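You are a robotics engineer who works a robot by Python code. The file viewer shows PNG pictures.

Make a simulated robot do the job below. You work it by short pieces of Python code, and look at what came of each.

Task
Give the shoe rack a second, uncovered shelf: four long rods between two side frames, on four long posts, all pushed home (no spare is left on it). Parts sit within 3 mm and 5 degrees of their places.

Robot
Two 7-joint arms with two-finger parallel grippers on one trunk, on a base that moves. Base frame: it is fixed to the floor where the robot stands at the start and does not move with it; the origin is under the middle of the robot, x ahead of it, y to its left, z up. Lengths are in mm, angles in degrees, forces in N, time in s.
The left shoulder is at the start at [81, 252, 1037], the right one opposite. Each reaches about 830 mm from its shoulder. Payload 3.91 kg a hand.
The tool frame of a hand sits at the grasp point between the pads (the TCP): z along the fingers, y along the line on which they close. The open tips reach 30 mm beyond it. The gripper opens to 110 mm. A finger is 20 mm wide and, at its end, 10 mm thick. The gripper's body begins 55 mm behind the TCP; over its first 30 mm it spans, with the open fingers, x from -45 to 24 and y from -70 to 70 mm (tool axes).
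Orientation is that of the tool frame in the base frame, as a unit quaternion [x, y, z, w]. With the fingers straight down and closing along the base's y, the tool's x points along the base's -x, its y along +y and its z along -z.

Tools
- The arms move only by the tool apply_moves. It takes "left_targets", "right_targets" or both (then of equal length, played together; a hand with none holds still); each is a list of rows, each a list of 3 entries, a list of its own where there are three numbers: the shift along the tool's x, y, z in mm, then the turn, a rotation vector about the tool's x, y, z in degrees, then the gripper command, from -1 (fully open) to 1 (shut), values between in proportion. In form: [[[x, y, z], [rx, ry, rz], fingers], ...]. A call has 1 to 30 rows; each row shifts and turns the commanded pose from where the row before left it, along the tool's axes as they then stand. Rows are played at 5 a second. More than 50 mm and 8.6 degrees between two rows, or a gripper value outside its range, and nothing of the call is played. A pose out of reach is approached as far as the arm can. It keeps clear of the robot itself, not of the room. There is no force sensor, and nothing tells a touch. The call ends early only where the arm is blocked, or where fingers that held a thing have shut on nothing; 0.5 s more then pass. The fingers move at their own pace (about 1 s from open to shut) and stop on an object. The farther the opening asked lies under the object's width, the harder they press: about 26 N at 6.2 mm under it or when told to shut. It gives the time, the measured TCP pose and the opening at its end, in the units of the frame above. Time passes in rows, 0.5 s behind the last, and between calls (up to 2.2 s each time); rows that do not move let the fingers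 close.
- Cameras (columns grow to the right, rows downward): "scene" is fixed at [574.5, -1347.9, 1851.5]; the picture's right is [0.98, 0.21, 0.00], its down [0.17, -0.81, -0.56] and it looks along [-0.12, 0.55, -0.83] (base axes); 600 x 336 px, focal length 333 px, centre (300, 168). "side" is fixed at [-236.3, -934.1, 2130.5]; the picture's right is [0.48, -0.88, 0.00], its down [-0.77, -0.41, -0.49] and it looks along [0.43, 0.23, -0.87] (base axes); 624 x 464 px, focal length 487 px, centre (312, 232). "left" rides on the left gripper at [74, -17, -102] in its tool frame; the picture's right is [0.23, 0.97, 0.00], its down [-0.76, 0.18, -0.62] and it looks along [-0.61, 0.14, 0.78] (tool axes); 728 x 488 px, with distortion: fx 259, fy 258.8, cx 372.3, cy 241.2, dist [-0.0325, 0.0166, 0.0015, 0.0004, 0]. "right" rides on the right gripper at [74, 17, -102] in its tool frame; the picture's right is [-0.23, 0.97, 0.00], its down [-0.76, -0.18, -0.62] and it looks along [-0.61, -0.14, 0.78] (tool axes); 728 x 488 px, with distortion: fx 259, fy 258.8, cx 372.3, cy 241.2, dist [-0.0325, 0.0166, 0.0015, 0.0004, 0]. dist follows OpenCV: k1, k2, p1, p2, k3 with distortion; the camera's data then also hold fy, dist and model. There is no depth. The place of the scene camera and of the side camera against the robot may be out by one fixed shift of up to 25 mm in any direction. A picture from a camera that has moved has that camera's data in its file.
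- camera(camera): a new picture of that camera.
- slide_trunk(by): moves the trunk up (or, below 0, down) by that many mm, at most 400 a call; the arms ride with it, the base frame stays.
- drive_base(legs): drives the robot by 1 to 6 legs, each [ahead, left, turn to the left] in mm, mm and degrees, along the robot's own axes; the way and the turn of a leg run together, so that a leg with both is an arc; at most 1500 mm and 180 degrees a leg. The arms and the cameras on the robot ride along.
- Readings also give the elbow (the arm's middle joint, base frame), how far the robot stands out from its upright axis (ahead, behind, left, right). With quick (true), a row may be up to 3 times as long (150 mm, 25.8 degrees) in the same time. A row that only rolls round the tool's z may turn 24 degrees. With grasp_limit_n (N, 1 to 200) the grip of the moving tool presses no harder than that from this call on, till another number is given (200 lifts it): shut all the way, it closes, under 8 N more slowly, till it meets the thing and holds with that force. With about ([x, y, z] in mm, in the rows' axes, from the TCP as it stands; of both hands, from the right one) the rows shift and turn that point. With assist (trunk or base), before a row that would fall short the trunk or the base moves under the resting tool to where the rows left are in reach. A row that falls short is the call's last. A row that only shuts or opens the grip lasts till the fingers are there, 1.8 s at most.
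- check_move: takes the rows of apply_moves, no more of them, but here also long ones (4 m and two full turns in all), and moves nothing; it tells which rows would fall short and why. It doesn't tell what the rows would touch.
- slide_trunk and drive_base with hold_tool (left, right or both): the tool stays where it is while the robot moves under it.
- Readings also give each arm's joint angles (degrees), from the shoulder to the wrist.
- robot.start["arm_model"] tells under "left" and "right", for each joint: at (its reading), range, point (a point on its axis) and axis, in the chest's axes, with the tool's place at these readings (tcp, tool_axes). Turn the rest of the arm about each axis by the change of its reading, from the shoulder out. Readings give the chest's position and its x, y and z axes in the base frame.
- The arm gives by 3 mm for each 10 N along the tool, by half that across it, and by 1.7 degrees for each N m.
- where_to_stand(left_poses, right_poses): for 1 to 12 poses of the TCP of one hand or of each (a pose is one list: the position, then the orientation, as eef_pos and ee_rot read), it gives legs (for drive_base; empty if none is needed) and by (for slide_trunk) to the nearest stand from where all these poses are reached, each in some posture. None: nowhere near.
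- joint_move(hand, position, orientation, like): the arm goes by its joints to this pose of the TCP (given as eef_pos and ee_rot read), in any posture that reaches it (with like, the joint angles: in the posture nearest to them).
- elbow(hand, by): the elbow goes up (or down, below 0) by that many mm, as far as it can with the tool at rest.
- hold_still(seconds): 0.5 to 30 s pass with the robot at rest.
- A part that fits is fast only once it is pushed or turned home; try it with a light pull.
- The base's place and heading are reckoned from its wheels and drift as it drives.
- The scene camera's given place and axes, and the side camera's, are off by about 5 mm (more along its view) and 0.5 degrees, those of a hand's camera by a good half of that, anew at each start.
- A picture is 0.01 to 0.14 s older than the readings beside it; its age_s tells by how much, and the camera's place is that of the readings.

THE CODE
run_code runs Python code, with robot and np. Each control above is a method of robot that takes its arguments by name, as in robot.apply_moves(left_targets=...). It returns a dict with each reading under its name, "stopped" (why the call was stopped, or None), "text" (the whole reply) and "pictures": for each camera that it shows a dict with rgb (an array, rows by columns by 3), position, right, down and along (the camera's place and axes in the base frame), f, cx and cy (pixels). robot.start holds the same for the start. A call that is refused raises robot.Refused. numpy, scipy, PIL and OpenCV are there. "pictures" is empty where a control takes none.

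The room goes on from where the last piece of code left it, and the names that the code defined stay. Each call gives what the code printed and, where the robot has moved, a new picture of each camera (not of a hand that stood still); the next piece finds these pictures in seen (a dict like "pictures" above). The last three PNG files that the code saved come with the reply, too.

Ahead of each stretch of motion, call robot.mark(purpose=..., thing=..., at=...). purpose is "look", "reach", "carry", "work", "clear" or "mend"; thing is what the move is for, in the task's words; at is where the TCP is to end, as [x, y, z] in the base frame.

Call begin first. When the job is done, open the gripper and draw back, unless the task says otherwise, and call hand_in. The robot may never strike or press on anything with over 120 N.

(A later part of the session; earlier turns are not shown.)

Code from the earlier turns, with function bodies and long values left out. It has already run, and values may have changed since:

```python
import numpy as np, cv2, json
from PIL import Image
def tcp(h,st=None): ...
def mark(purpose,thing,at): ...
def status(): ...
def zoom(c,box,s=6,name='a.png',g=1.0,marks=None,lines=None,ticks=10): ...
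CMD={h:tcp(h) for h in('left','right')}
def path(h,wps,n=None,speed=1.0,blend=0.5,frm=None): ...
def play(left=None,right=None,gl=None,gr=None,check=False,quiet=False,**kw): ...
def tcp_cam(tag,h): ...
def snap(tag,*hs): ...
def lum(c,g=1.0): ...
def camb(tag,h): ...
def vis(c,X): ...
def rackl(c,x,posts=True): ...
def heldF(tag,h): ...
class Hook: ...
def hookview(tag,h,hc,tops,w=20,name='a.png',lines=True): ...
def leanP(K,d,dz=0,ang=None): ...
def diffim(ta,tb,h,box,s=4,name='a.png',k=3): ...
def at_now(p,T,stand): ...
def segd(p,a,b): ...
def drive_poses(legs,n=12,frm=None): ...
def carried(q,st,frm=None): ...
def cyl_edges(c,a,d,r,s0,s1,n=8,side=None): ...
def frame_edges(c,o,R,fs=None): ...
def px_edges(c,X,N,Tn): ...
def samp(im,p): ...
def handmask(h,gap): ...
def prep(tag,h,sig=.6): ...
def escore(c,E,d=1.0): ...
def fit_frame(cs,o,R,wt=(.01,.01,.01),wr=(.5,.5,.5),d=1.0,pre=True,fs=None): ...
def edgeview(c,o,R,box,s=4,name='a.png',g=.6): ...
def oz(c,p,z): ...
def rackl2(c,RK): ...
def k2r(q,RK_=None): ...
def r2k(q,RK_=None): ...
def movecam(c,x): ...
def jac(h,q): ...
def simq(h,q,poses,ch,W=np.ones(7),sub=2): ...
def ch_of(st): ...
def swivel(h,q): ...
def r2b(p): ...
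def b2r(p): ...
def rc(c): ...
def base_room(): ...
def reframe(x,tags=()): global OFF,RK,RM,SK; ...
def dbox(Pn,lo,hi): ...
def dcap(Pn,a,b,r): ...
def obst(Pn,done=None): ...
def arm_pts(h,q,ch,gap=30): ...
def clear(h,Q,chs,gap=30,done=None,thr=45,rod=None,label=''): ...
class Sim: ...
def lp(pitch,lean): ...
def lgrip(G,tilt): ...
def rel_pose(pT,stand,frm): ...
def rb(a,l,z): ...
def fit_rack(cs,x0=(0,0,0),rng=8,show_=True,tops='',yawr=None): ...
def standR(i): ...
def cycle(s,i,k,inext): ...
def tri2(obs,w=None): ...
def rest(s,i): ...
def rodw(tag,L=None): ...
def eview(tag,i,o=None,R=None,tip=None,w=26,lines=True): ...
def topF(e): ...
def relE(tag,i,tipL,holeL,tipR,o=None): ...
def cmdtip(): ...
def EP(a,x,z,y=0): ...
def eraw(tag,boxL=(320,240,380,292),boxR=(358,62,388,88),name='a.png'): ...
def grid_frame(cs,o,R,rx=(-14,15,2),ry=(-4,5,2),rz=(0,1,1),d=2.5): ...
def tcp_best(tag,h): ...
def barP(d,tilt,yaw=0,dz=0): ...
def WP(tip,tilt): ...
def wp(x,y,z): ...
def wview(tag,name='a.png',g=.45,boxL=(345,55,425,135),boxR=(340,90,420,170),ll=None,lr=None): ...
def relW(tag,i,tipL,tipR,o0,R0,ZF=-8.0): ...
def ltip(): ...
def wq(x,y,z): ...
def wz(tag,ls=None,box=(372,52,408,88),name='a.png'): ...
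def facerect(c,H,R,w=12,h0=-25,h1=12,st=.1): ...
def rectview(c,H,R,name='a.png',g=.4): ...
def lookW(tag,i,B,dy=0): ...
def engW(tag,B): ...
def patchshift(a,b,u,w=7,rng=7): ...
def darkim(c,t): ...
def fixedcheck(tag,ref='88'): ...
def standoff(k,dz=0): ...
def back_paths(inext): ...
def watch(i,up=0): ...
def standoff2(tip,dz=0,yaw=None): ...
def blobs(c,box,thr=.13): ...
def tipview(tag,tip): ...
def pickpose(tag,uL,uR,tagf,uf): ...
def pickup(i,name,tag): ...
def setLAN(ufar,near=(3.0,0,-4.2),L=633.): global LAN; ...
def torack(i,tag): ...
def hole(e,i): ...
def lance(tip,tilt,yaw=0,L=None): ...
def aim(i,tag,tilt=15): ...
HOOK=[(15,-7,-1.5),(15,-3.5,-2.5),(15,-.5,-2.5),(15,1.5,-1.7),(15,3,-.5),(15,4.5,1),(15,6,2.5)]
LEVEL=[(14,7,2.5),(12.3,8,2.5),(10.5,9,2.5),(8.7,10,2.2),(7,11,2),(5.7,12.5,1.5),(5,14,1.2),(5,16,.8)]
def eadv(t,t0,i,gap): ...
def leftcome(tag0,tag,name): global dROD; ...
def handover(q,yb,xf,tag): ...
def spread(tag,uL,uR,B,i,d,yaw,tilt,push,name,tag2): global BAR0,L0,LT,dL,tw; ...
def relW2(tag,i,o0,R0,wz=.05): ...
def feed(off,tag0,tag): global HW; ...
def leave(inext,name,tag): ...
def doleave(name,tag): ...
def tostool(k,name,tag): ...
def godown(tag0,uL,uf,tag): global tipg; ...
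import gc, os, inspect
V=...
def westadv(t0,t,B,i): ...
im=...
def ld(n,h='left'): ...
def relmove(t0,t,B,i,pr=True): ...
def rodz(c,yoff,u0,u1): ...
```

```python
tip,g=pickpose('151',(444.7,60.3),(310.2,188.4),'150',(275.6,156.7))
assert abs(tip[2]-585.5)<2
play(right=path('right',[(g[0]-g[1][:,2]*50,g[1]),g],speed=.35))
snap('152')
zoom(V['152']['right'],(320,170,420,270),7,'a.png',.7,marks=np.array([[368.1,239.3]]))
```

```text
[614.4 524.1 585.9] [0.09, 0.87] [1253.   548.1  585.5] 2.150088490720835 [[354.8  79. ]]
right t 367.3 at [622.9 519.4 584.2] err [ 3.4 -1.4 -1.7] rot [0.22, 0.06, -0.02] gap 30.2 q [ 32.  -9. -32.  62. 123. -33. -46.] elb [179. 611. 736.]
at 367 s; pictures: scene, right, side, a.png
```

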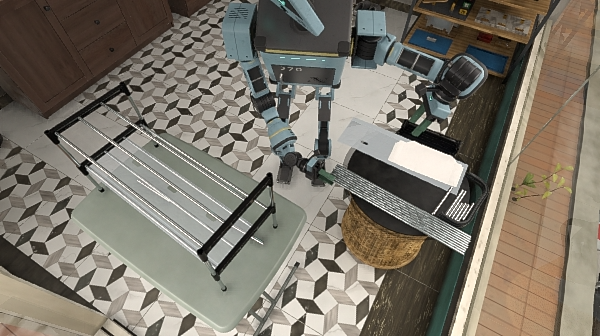

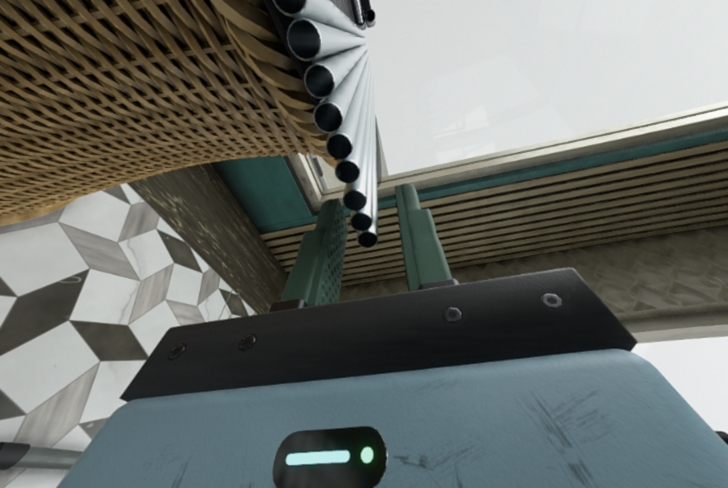

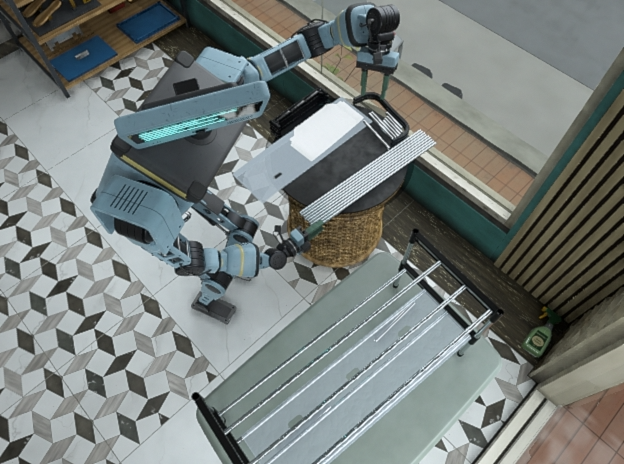

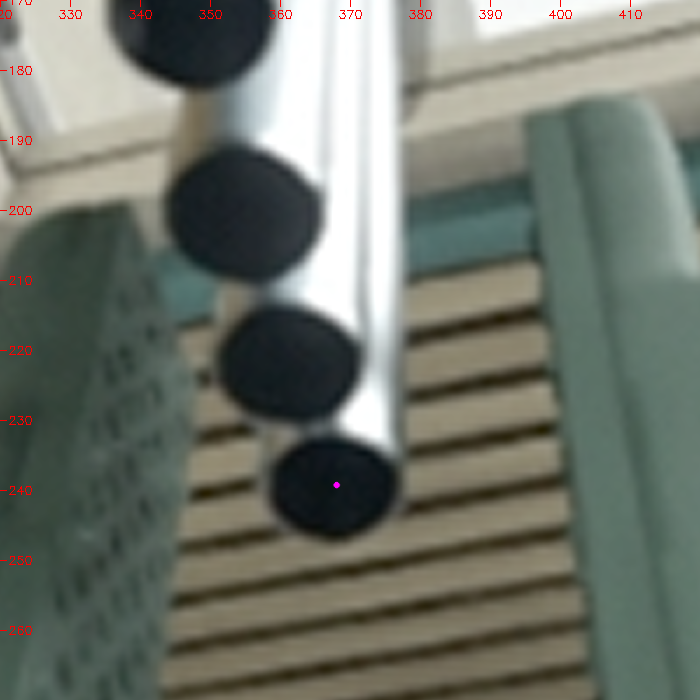

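```python
e=tcp_cam('152','right')[0]-CMD['right'][0];print(e)
assert np.abs(e[:2]).max()<2
car=pickup(3,'fourth long rod','153')
im=np.hstack([zoom(V['153b']['right'],(355,60,385,90),20,None,1.5),zoom(V['153b']['right'],(353,222,383,252),20,None,.6,marks=np.array([[368.1,239.3]]))]);Image.fromarray(im).save('a.png')
```

```text
[ 4.2 -0.8  0.2]
Traceback (most recent call last):
  File "code222", line 2, in <module>
    assert np.abs(e[:2]).max()<2
           ^^^^^^^^^^^^^^^^^^^^^
AssertionError
at 367 s; pictures: none, as the robot has not moved
```

```python
from scipy import ndimage
def tipblob(c,u):
    im=lum(c);x0,y0=int(u[0]-16),int(u[1]-14);sub=ndimage.zoom(im[y0:y0+28,x0:x0+32],8,order=3);m=sub<.16
    m[:int((u[1]-8.2-y0)*8)]=False
    lb,n=ndimage.label(m);k=lb[int((u[1]-y0)*8),int((u[0]-x0)*8)];yy,xx=np.nonzero(lb==k);return round(x0+xx.mean()/8,2),round(y0+yy.mean()/8,2),(xx.max()-xx.min())/8,round(len(xx)/64,1)
print(tipblob(V['152']['right'],(367.6,239.5)))
for n in [f[:3] for f in sorted(os.listdir('pics')) if f.endswith('_right.png') and (568<int(f[:3])<574 or 395<int(f[:3])<399 or 477<int(f[:3])<484)]:
    try: print(n,tipblob(ld(n,'right'),(369,239)))
    except Exception as ex: print(n,ex)
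t2,e2=tri2([(camb('151','right'),(310.2,188.4)),(camb('152','right'),(367.6,239.5)),(camb('151','left'),(444.7,60.3))],[1,1,1]);p,T=tcp_best('152','right');print(t2,e2,T.T@(t2-p))
print(tcp_cam('151','right')[0],tcp('right',V['151']['st'])[0])
zoom(V['152']['left'],(420,30,480,90),12,'a.png',.8)
```

```text
(np.float64(367.46), np.float64(239.73), np.float64(19.5), 238.5)
397 (np.float64(367.07), np.float64(241.72), np.float64(19.375), 281.7)
398 (np.float64(367.45), np.float64(241.47), np.float64(18.375), 260.5)
480 (np.float64(368.82), np.float64(239.55), np.float64(31.875), 283.5)
481 (np.float64(368.82), np.float64(239.47), np.float64(31.875), 273.5)
569 (np.float64(369.84), np.float64(240.74), np.float64(31.875), 310.3)
573 (np.float64(366.13), np.float64(240.17), np.float64(20.875), 335.1)
[614.9 524.8 586.3] [1.06, 1.0, 0.17] [ 5.1  0.1 -8.6]
[541.2 521.3 631.4] [542.1 521.2 630.7]
at 367 s; pictures: a.png
```

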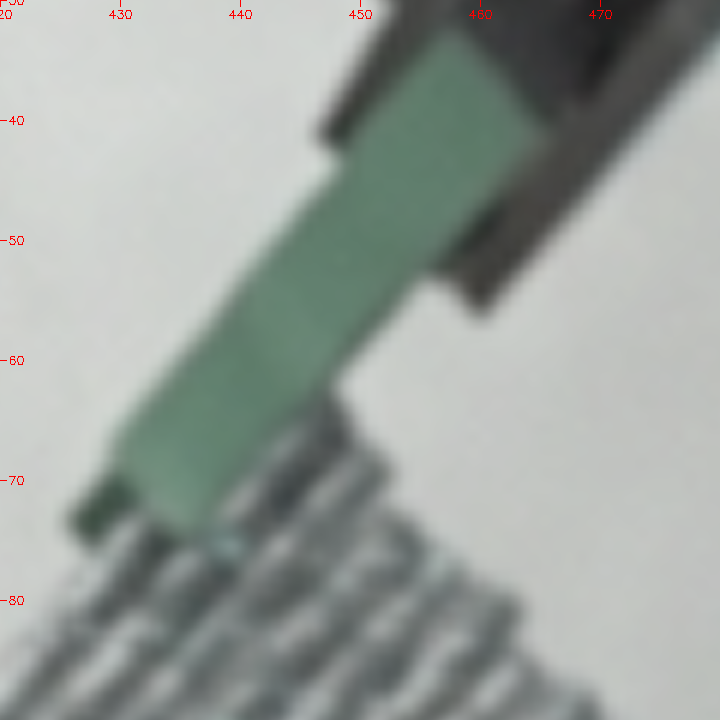

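```python
car=pickup(3,'fourth long rod','153')
im=np.hstack([zoom(V['153b']['right'],(355,60,385,90),20,None,1.5),zoom(V['153b']['right'],(353,222,383,252),20,None,.6,marks=np.array([[368.1,239.3]]))]);Image.fromarray(im).save('a.png')
```

```text
right t 369.6 at [607.  498.5 633.2] err [ 1.5 -2.3 -2.7] rot [0.12, 0.21, -0.2] gap 8.9 q [ 32.  -0. -39.  78. 117. -24. -30.] elb [142. 592. 728.]
t 373.9 base [290.7 791.1 -58.7] trunk [-471.0, 43.0] out [545.0, 280.0, 598.0, 316.0]
left [ 879.1  574.3 1228.1] z [-0.254, -0.248, -0.935] x [-0.817, -0.463, 0.345] gap 50.5 q [136.  62. -99.  82. -62.  96. -66.] elb [ 849.  902. 1300.]
right [606.4 500.1 781.4] z [0.999, 0.034, -0.007] x [-0.034, 0.999, 0.001] gap 8.9 q [ 23.  -2. -38.  70. 123. -27. -34.] elb [148. 599. 888.]
raise right 15 q [84, 55, -43, 87, 144, -74, 31] sw 54 lim [] min|q6| 15 dq 12 {}
drive left 12 q [136, 62, -99, 82, -62, 96, -66] sw 76 lim [] min|q6| 96 dq 0 {}
drive right 12 q [84, 55, -43, 87, 144, -74, 31] sw 54 lim [] min|q6| 74 dq 0 {}
watch left 3 q [129, 66, -102, 88, -65, 86, -68] sw 82 lim [] min|q6| 86 dq 5 {'E:finger': (41, 2), 'rod2:finger': (41, 2)}
pre right 3 q [87, 51, -48, 91, 137, -69, 36] sw 57 lim [] min|q6| 69 dq 3 {'E:ROD': (-10, 2)}
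ins right 4 q [68, 50, -44, 91, 143, -64, 18] sw 60 lim [] min|q6| 64 dq 7 {'E:ROD': (-15, 0), 'W:finger': (22, 3), 'W:body': (32, 3), 'W:ROD': (39, 3)}
lgrip left 13 q [118, 19, -98, 91, -63, 37, -31] sw 108 lim [] min|q6| 37 dq 5 {}
bar right 5 q [65, 45, -43, 73, 147, -75, 5] sw 56 lim [] min|q6| 66 dq 8 {'W:finger': (3, 4), 'rod2:finger': (26, 4)}
lower left 3 q [117, 14, -103, 88, -66, 36, -29] sw 112 lim [] min|q6| 36 dq 2 {'rod2:finger': (42, 2), 'rod2:body': (44, 2)}
at 374 s; pictures: scene, right, left, side, a.png
```

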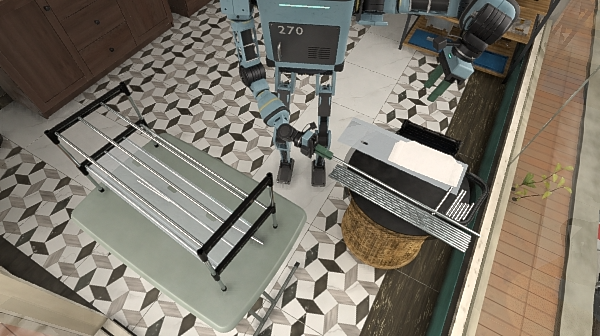

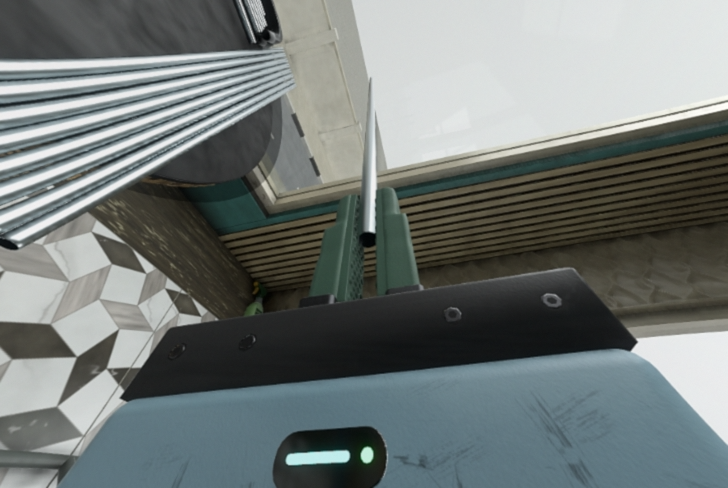

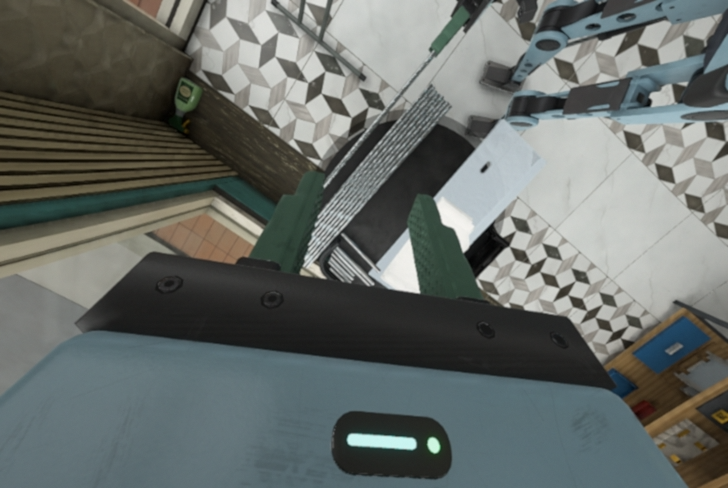

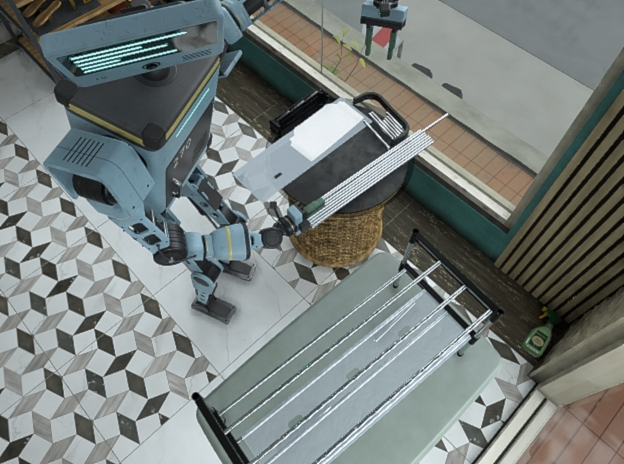

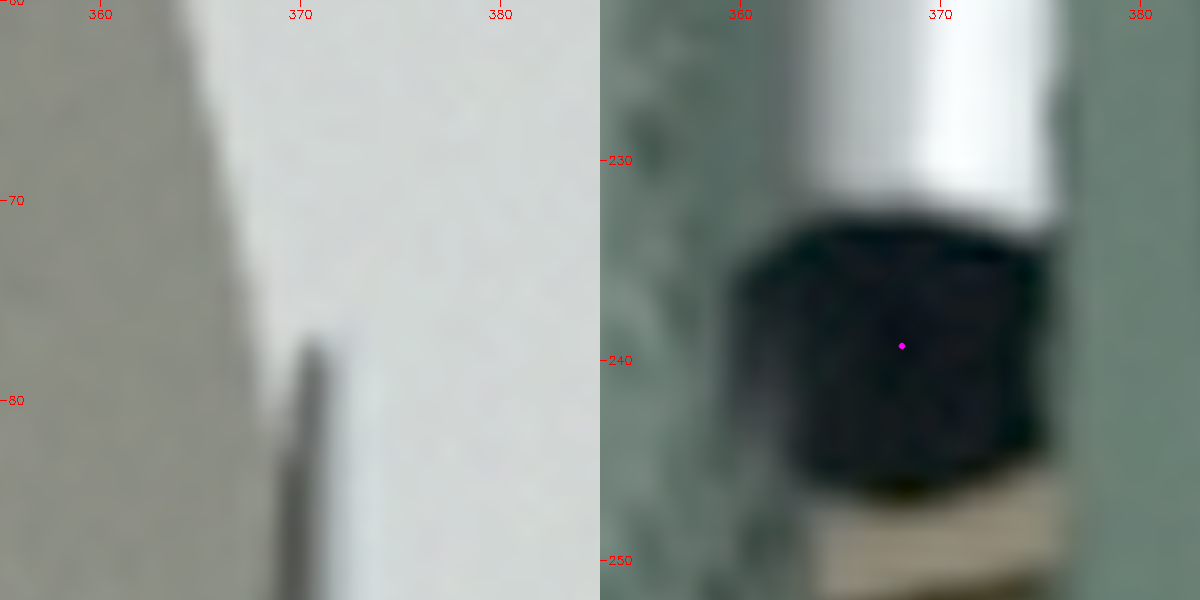

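```python
setLAN((371.6,78.6),near=(4.4,0,-7))
x=torack(3,'154');print(x)
```

```text
(array([ 4.4,  0. , -7. ]), array([  0.9,  -0.9, 626. ]))
right t 378.2 at [ 346.3  232.6 1248.1] err [-3.5 -4.2 -2.5] rot [0.31, -0.16, -0.13] gap 8.9 q [ 84.  54. -42.  86. 144. -75.  31.] elb [ -24.  322. 1153.]
drive left 12 q [138, 62, -101, 82, -61, 96, -66] sw 77 lim [] min|q6| 96 dq 0 {}
drive right 12 q [84, 54, -42, 86, 144, -75, 31] sw 53 lim [] min|q6| 75 dq 0 {}
t 380.5 base [195.5 617.2 -91.1] trunk [-471.0, 43.0] out [563.0, 280.0, 598.0, 584.0]
left [ 579.   118.5 1227.7] z [-0.346, -0.076, -0.935] x [-0.938, 0.045, 0.343] gap 50.5 q [ 138.   62. -101.   82.  -61.   96.  -66.] elb [ 726.  415. 1306.]
right [ -52.5  113.4 1248.6] z [0.985, -0.006, -0.17] x [0.007, 1.0, 0.002] gap 8.9 q [ 84.  53. -42.  86. 144. -76.  31.] elb [-312.  384. 1153.]
rack [2.56, -1.64, 0.06, 0.58] score 62.7 was 28.9
rack [2.79, -1.63, 0.16, 0.42] score 28.5 was 27.6
[ 2.8 -1.6  0.2  0.4]
at 381 s; pictures: scene, right, left, side, a.png, b.png
```

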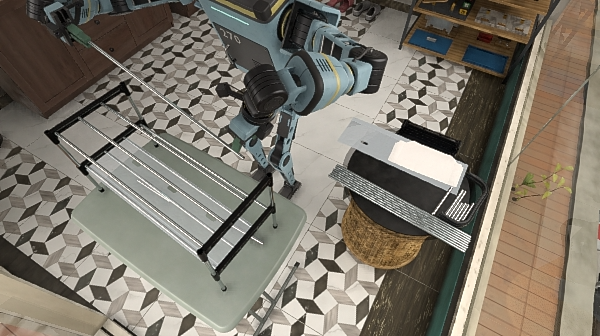

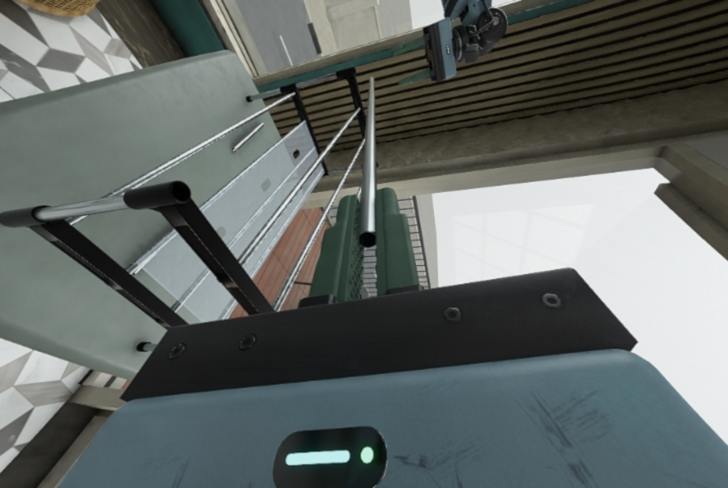

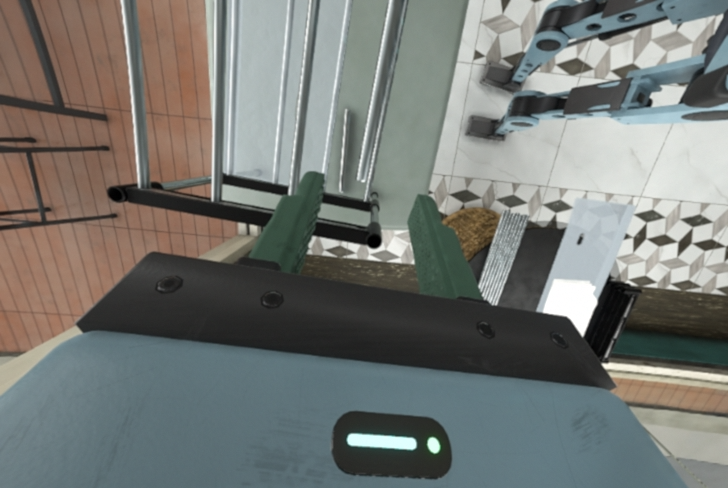

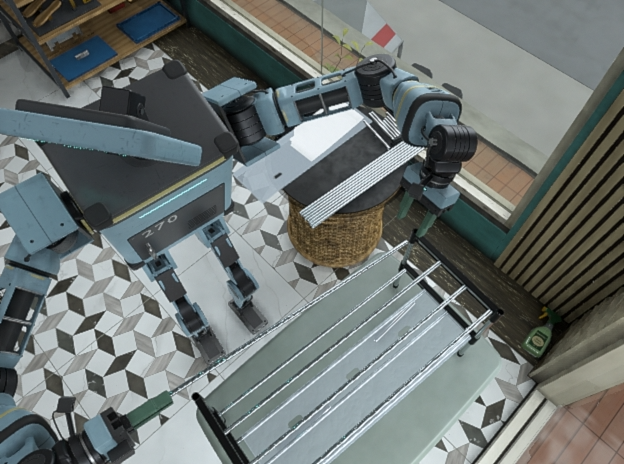

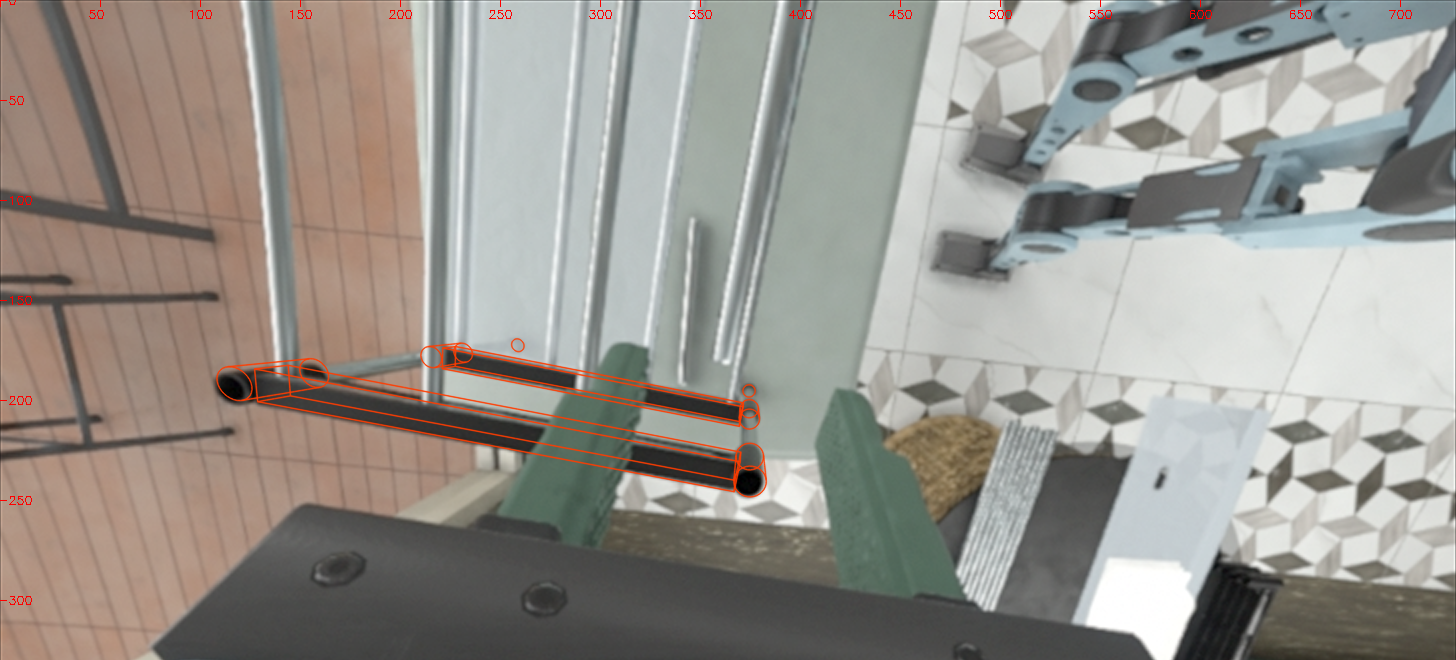

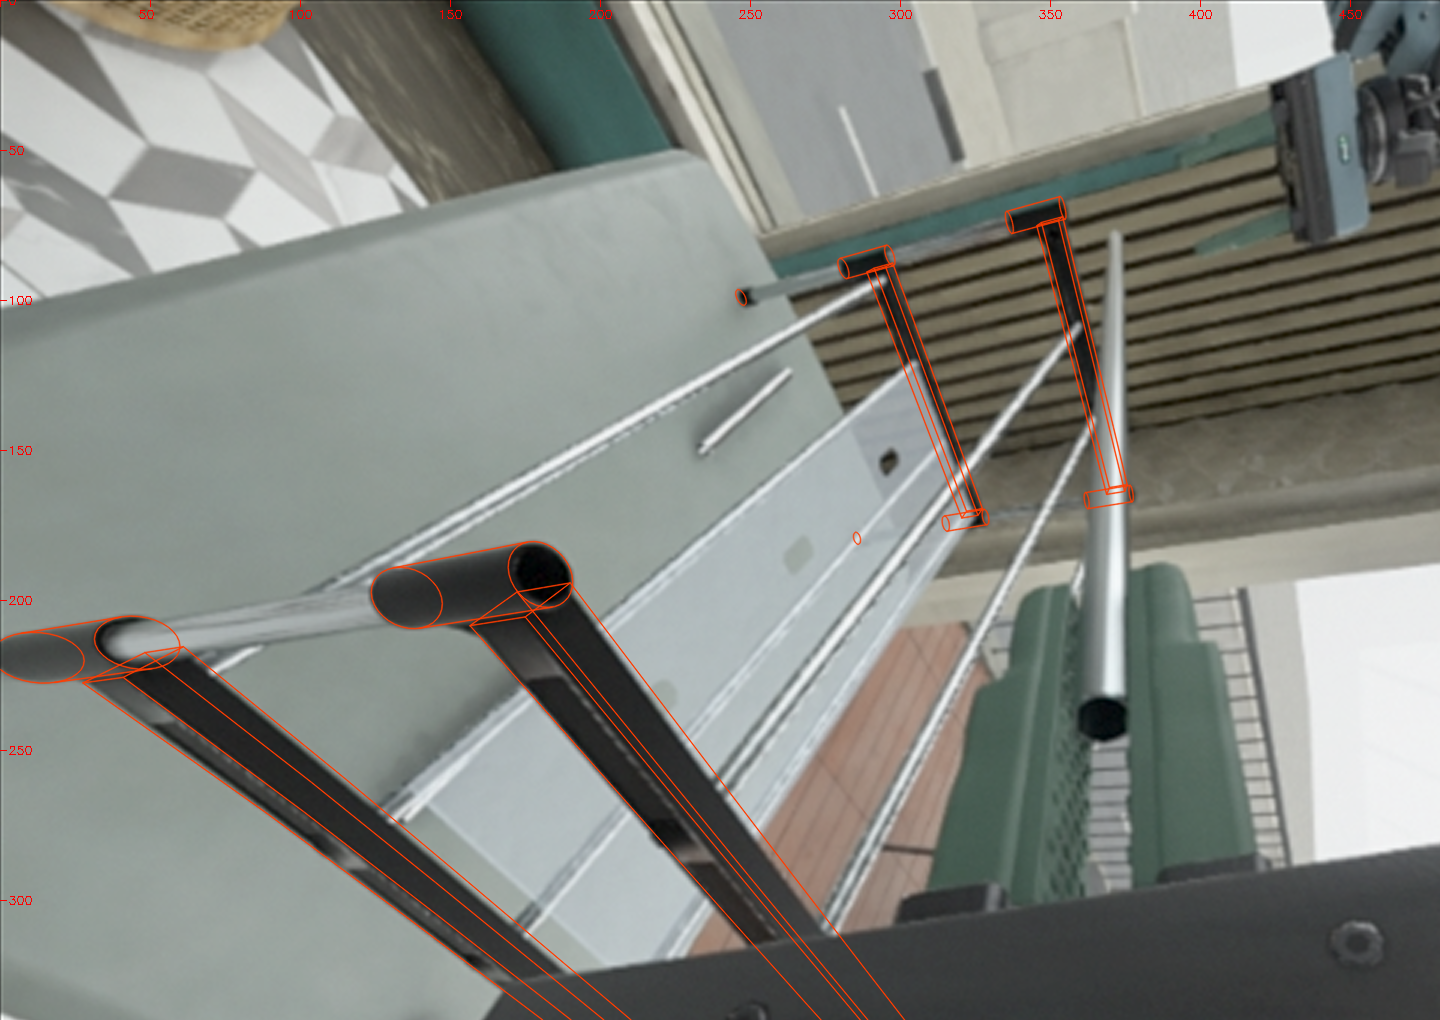

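```python
reframe(x[:3],['154']);aim(3,'155');status()
```

```text
left t 382.0 at [ 592.4  122.2 1143.6] err [ 1.1 -0.5 -0.2] rot [-0.02, 0.04, -0.1] gap 50.5 q [ 129.   68. -102.   89.  -65.   87.  -68.] elb [ 741.  429. 1270.]
right t 382.0 at [   2.7  111.3 1236.9] err [-0.6 -0.8 -1. ] rot [0.24, 0.12, 0.03] gap 8.9 q [ 87.  49. -46.  89. 136. -72.  36.] elb [-295.  366. 1154.]
tip-hole [-11.2   2.4  -0.4]
tip-hole [-11.2   2.4  -0.4]
t 382.0 base [194.3 618.  -91.4] trunk [-471.0, 43.0] out [569.0, 280.0, 614.0, 567.0]
left [ 592.4  122.2 1143.6] z [-0.343, -0.082, -0.936] x [-0.939, 0.032, 0.341] gap 50.5 q [ 129.   68. -102.   89.  -65.   87.  -68.] elb [ 741.  429. 1270.]
right [   2.7  111.3 1236.9] z [0.965, 0.007, -0.261] x [-0.006, 1.0, 0.004] gap 8.9 q [ 87.  49. -46.  89. 136. -72.  36.] elb [-295.  366. 1154.]
at 382 s; pictures: scene, right, left, side, a.png, b.png
```

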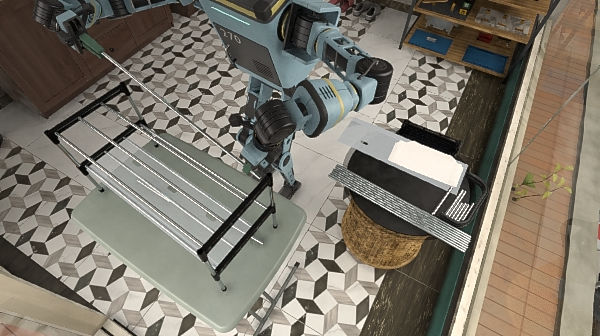

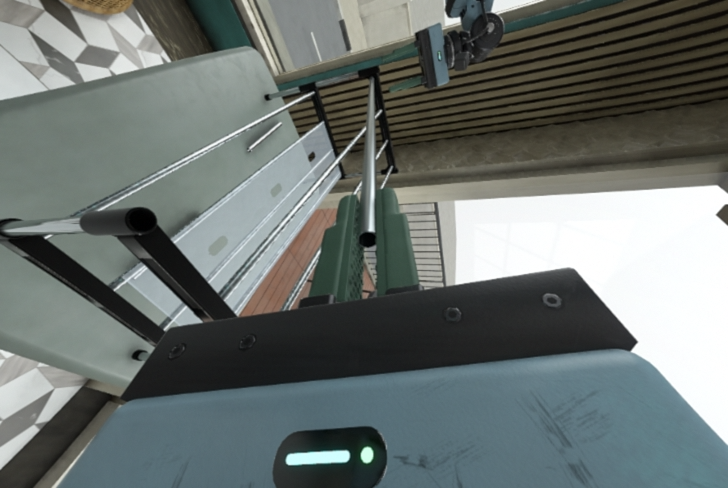

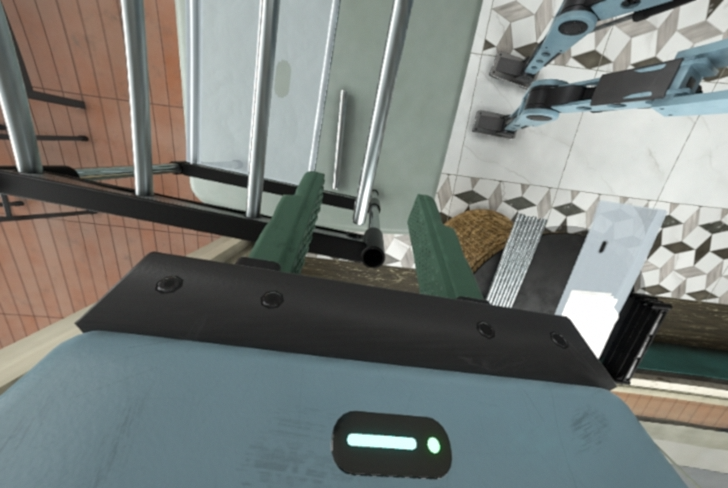

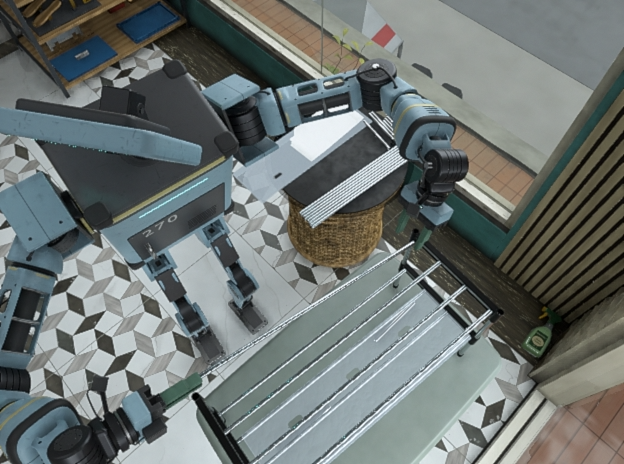

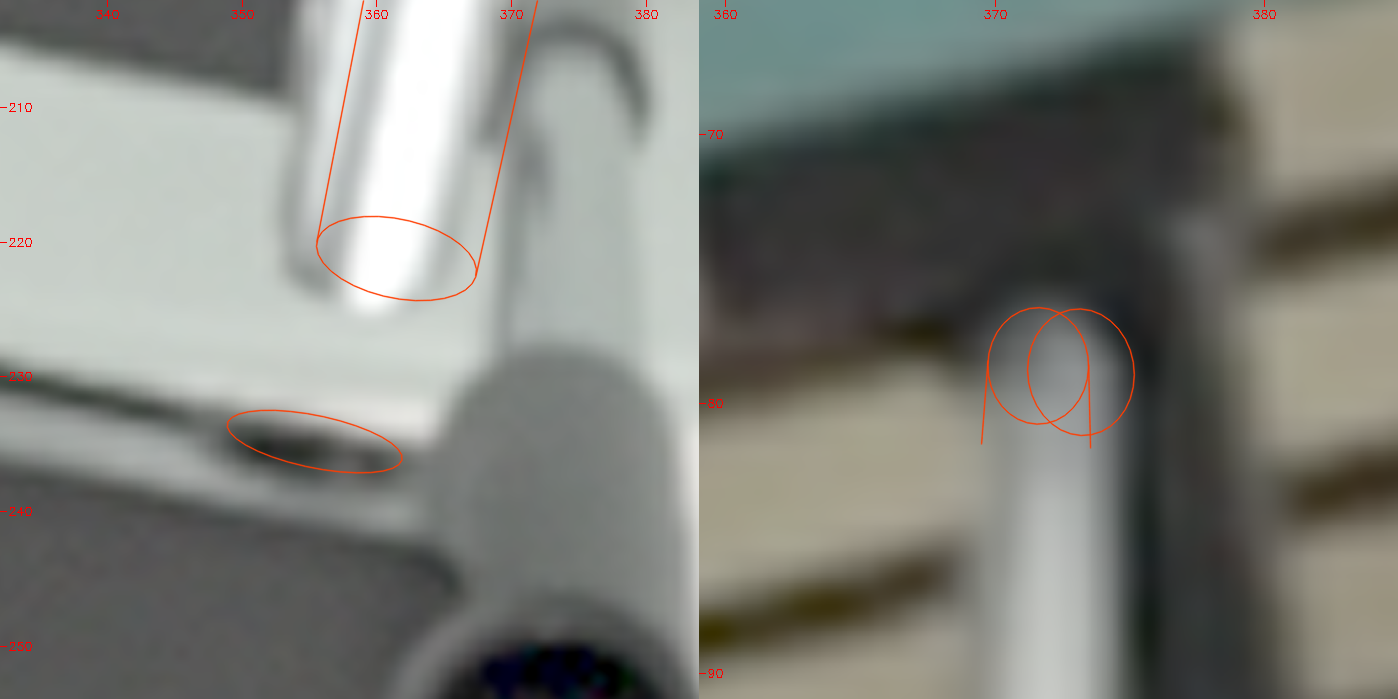

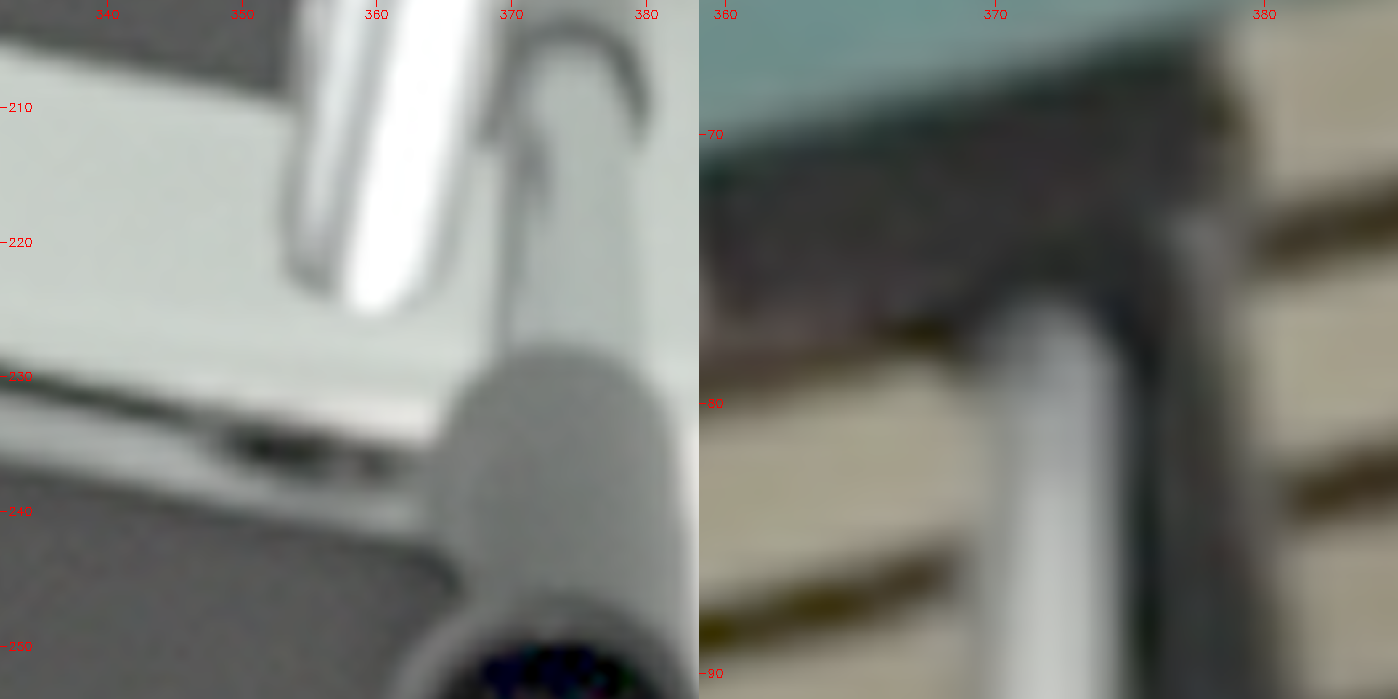

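```python
dE=relE('155',3,(358.9,221.9),(354.9,236.0),(372.0,78.4))
print(np.round(dE,2).tolist())
```

```text
hole px by fit L [353.5 236. ] R [373.7  78.9] [ 0.2 -0.3  1.2 -0.   0.1 -0. ] [ 1.9 -1.2 -0.1 -0.1  0.3 -0. ]
hole [ 618.   116.1 1076.2] [0.02, 0.23] tip [ 606.8  117.1 1075.6] [0.17, 1.71] tip-hole [-11.2   1.   -0.6]
[-11.18, 0.99, -0.62]
at 382 s; pictures: none, as the robot has not moved
```

```python
dE=np.array([-11.2,1.0,-.6]);Hc=cmdtip()-dE
mark('work','fourth long rod into the east side frame',EP(5,16,0)[0])
play(right=[EP(*a) for a in HOOK])
snap('156','left','right','scene','side');eraw('156',(325,210,385,262),(358,62,388,88));fixedcheck('156','155');eadv('156','155',3,11.2)
```

```text
right t 383.6 at [  20.5  111.2 1241.5] err [0.1 0.2 0.5] rot [0.02, 0.25, -0.01] gap 8.9 q [ 88.  47. -47.  90. 135. -70.  38.] elb [-289.  361. 1153.]
scene topNW(1.7,0.1) topSW(2.6,0.1) topNE(2.8,-0.1) topSE(2.3,-0.1) lowNW(-0.0,0.1) lowSW(0.1,0.0) lowNE(0.1,0.1) lowSE(0.4,-0.3) footNW(0.0,0.0) footSW(0.0,0.0) footNE(0.0,-0.0) footSE(-0.0,-0.0)
side topNW(2.3,-0.1) topNE(3.9,1.3) topSE(2.0,-0.4) lowNW(1.8,-0.1) lowNE(0.4,0.2) lowSE(0.1,-0.0) footNW(0.8,-7.7) footNE(0.1,0.0) footSE(-0.0,0.0)
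rod went 18.3 frame went 2.5 engaged 4.6 west tip [  13.7  115.6 1243.4]
at 384 s; pictures: scene, right, side, a.png
```

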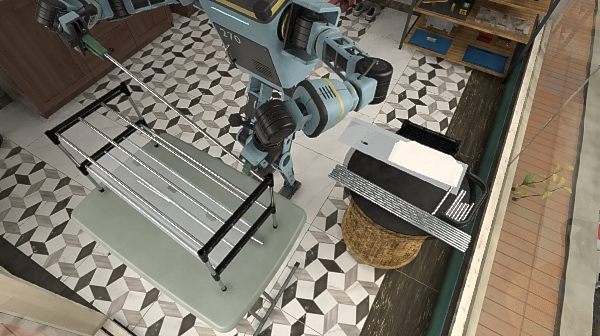

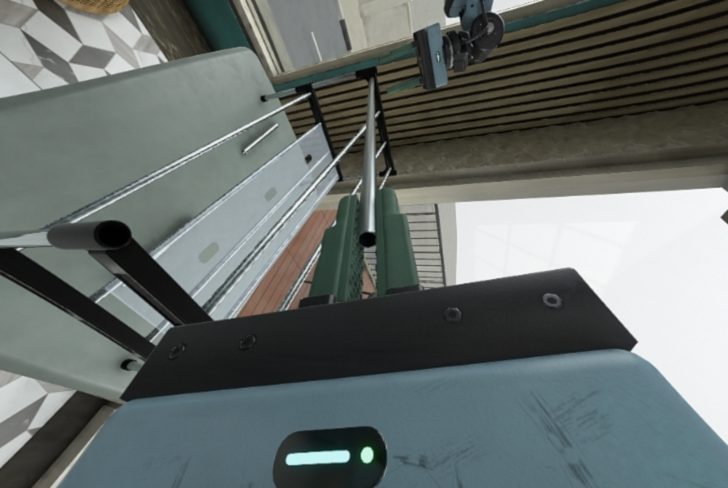

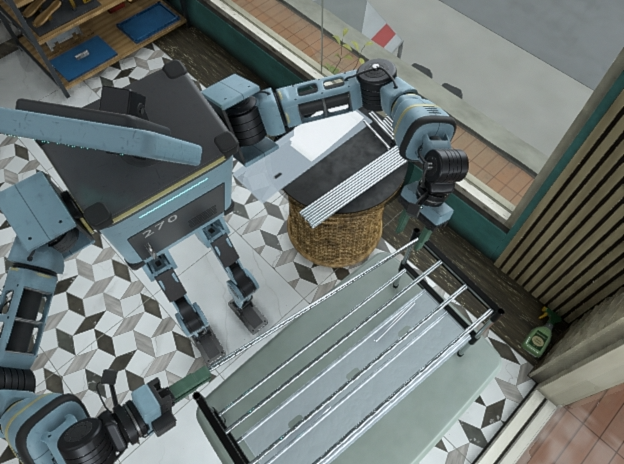

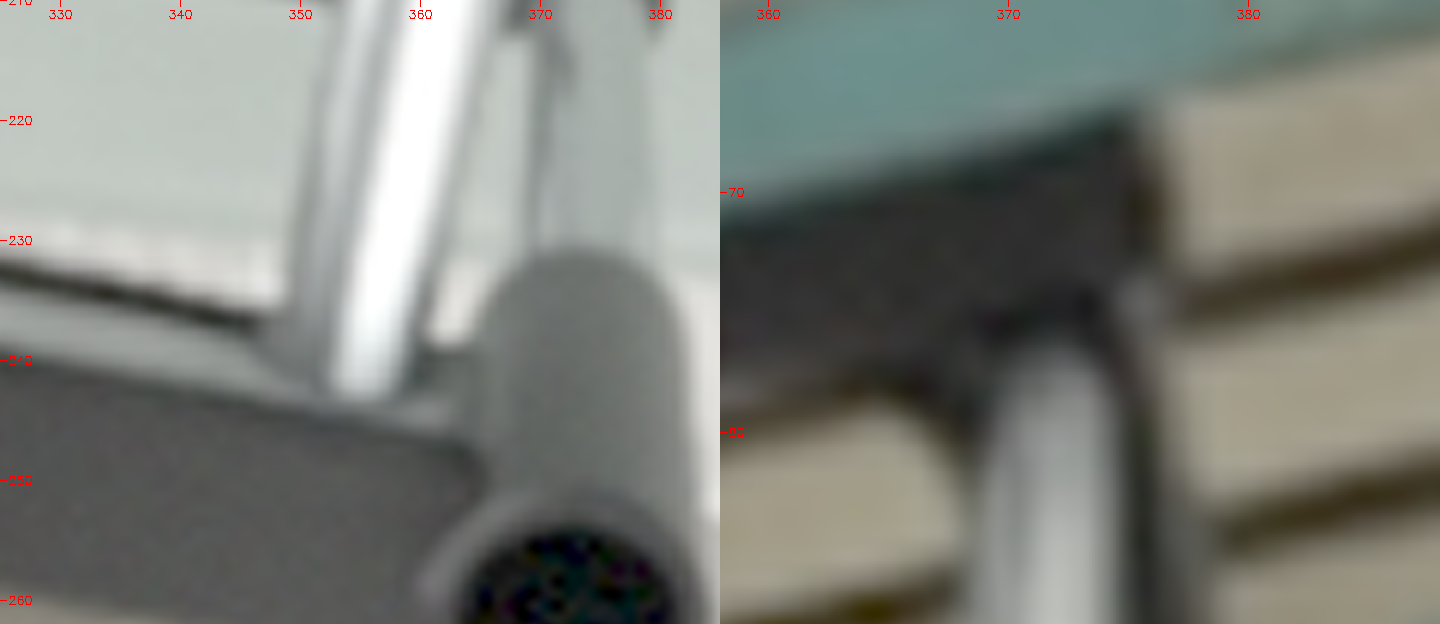

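```python
play(right=[EP(*a) for a in LEVEL])
snap('157','left','right','scene','side');eraw('157',(325,210,385,262),(358,62,388,88));fixedcheck('157','155');fixedcheck('157');eadv('157','155',3,11.2)
```

```text
right t 385.5 at [  11.8  110.5 1132.1] err [ 0.5 -0.5  0.2] rot [-0.28, 0.12, -0.0] gap 8.9 q [ 68.  47. -43.  89. 141. -66.  19.] elb [-290.  389. 1086.]
scene topNW(5.9,-3.3) topSW(6.0,0.2) topNE(6.5,-1.3) topSE(4.9,-1.1) lowNW(0.3,0.1) lowSW(0.2,-0.1) lowNE(0.7,-0.3) lowSE(0.8,-0.2) footNW(0.0,-0.1) footSW(0.0,0.0) footNE(0.0,-0.0) footSE(0.0,-0.0)
side topNW(4.6,-32.8) topNE(6.0,0.8) topSE(4.9,-1.0) lowNW(4.4,0.2) lowNE(0.5,-0.2) lowSE(0.5,-0.3) footNW(1.5,0.4) footNE(0.1,0.0) footSE(-0.0,0.0)
scene topNW(3.8,-1.4) topSW(1.4,0.3) topNE(5.1,1.1) topSE(8.2,-0.6) lowNW(0.7,-0.1) lowSW(-0.3,-0.2) lowNE(0.8,-0.5) lowSE(1.1,-0.0) footNW(0.2,0.1) footSW(0.0,-0.1) footNE(-0.2,-0.3) footSE(-0.1,-0.1)
side topNW(4.0,-32.0) topNE(8.0,2.1) topSE(8.6,-1.0) lowNW(3.6,-3.9) lowNE(0.5,-0.1) lowSE(0.7,-1.5) footNW(2.2,-5.9) footNE(-0.1,-0.1) footSE(-0.0,-0.0)
rod went 29.4 frame went 5.3 engaged 12.9 west tip [   5.   115.1 1132.9]
at 386 s; pictures: scene, right, side, a.png
```

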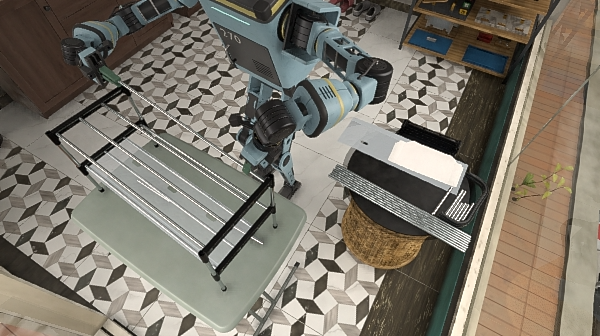

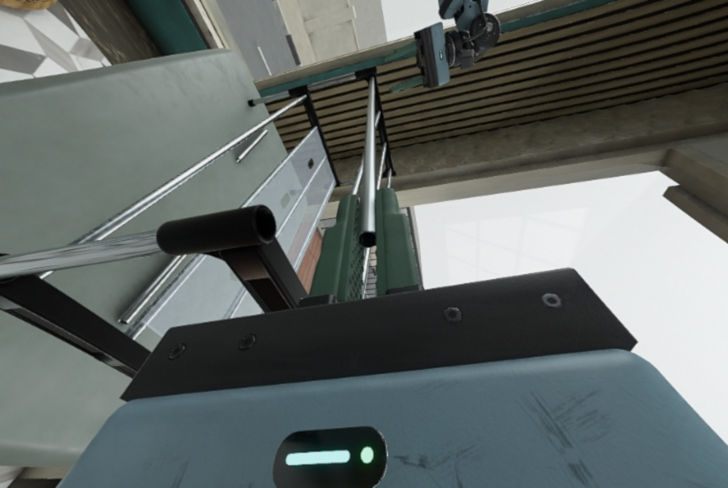

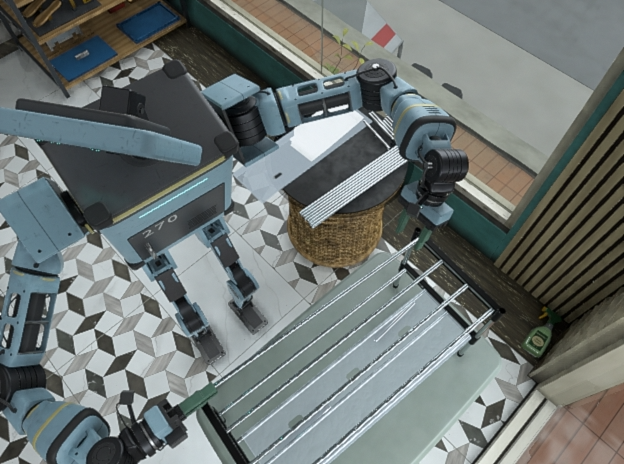

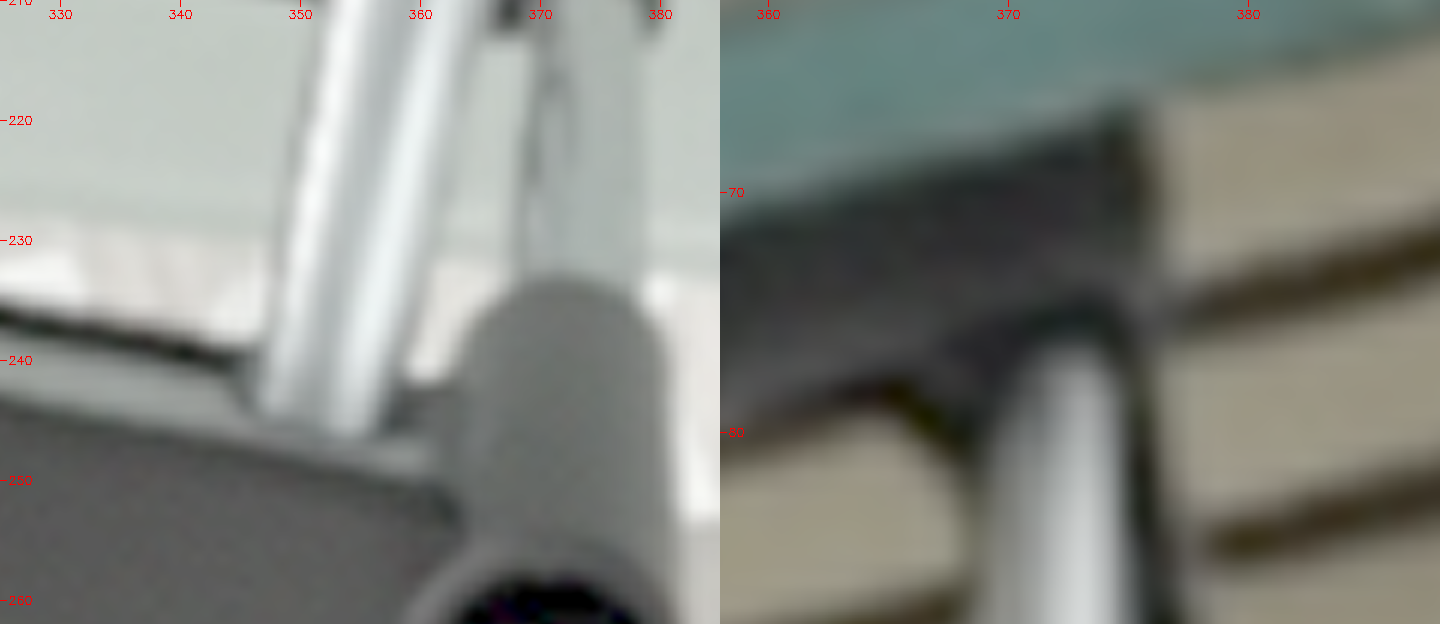

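```python
q=leftcome('157','158','fourth long rod')
cl=prep('158','left');o,R=topF('W');B=fit_frame([cl],grid_frame([cl],o,R),R,wt=(.002,.002,.1),wr=(.3,.5,3));print(B[0],np.round(B[2],1))
```

```text
left 17 q [119, 20, -98, 91, -63, 37, -30] sw 107 lim [] min|q6| 37 dq 4 {}
left t 389.3 at [  99.6  115.9 1138.5] err [-0.4 -0.9  0.1] rot [-0.02, 0.08, 0.06] gap 34.3 q [ 120.   20. -100.   91.  -61.   36.  -31.] elb [ 525.  262. 1283.]
rod in left tool [-0.1 -0.3 21.8]
[   3.3    0.7 1075.5] [-0.7  0.7  0.2  0.3 -0.6 -0.1]
at 389 s; pictures: scene, left, side, a.png
```

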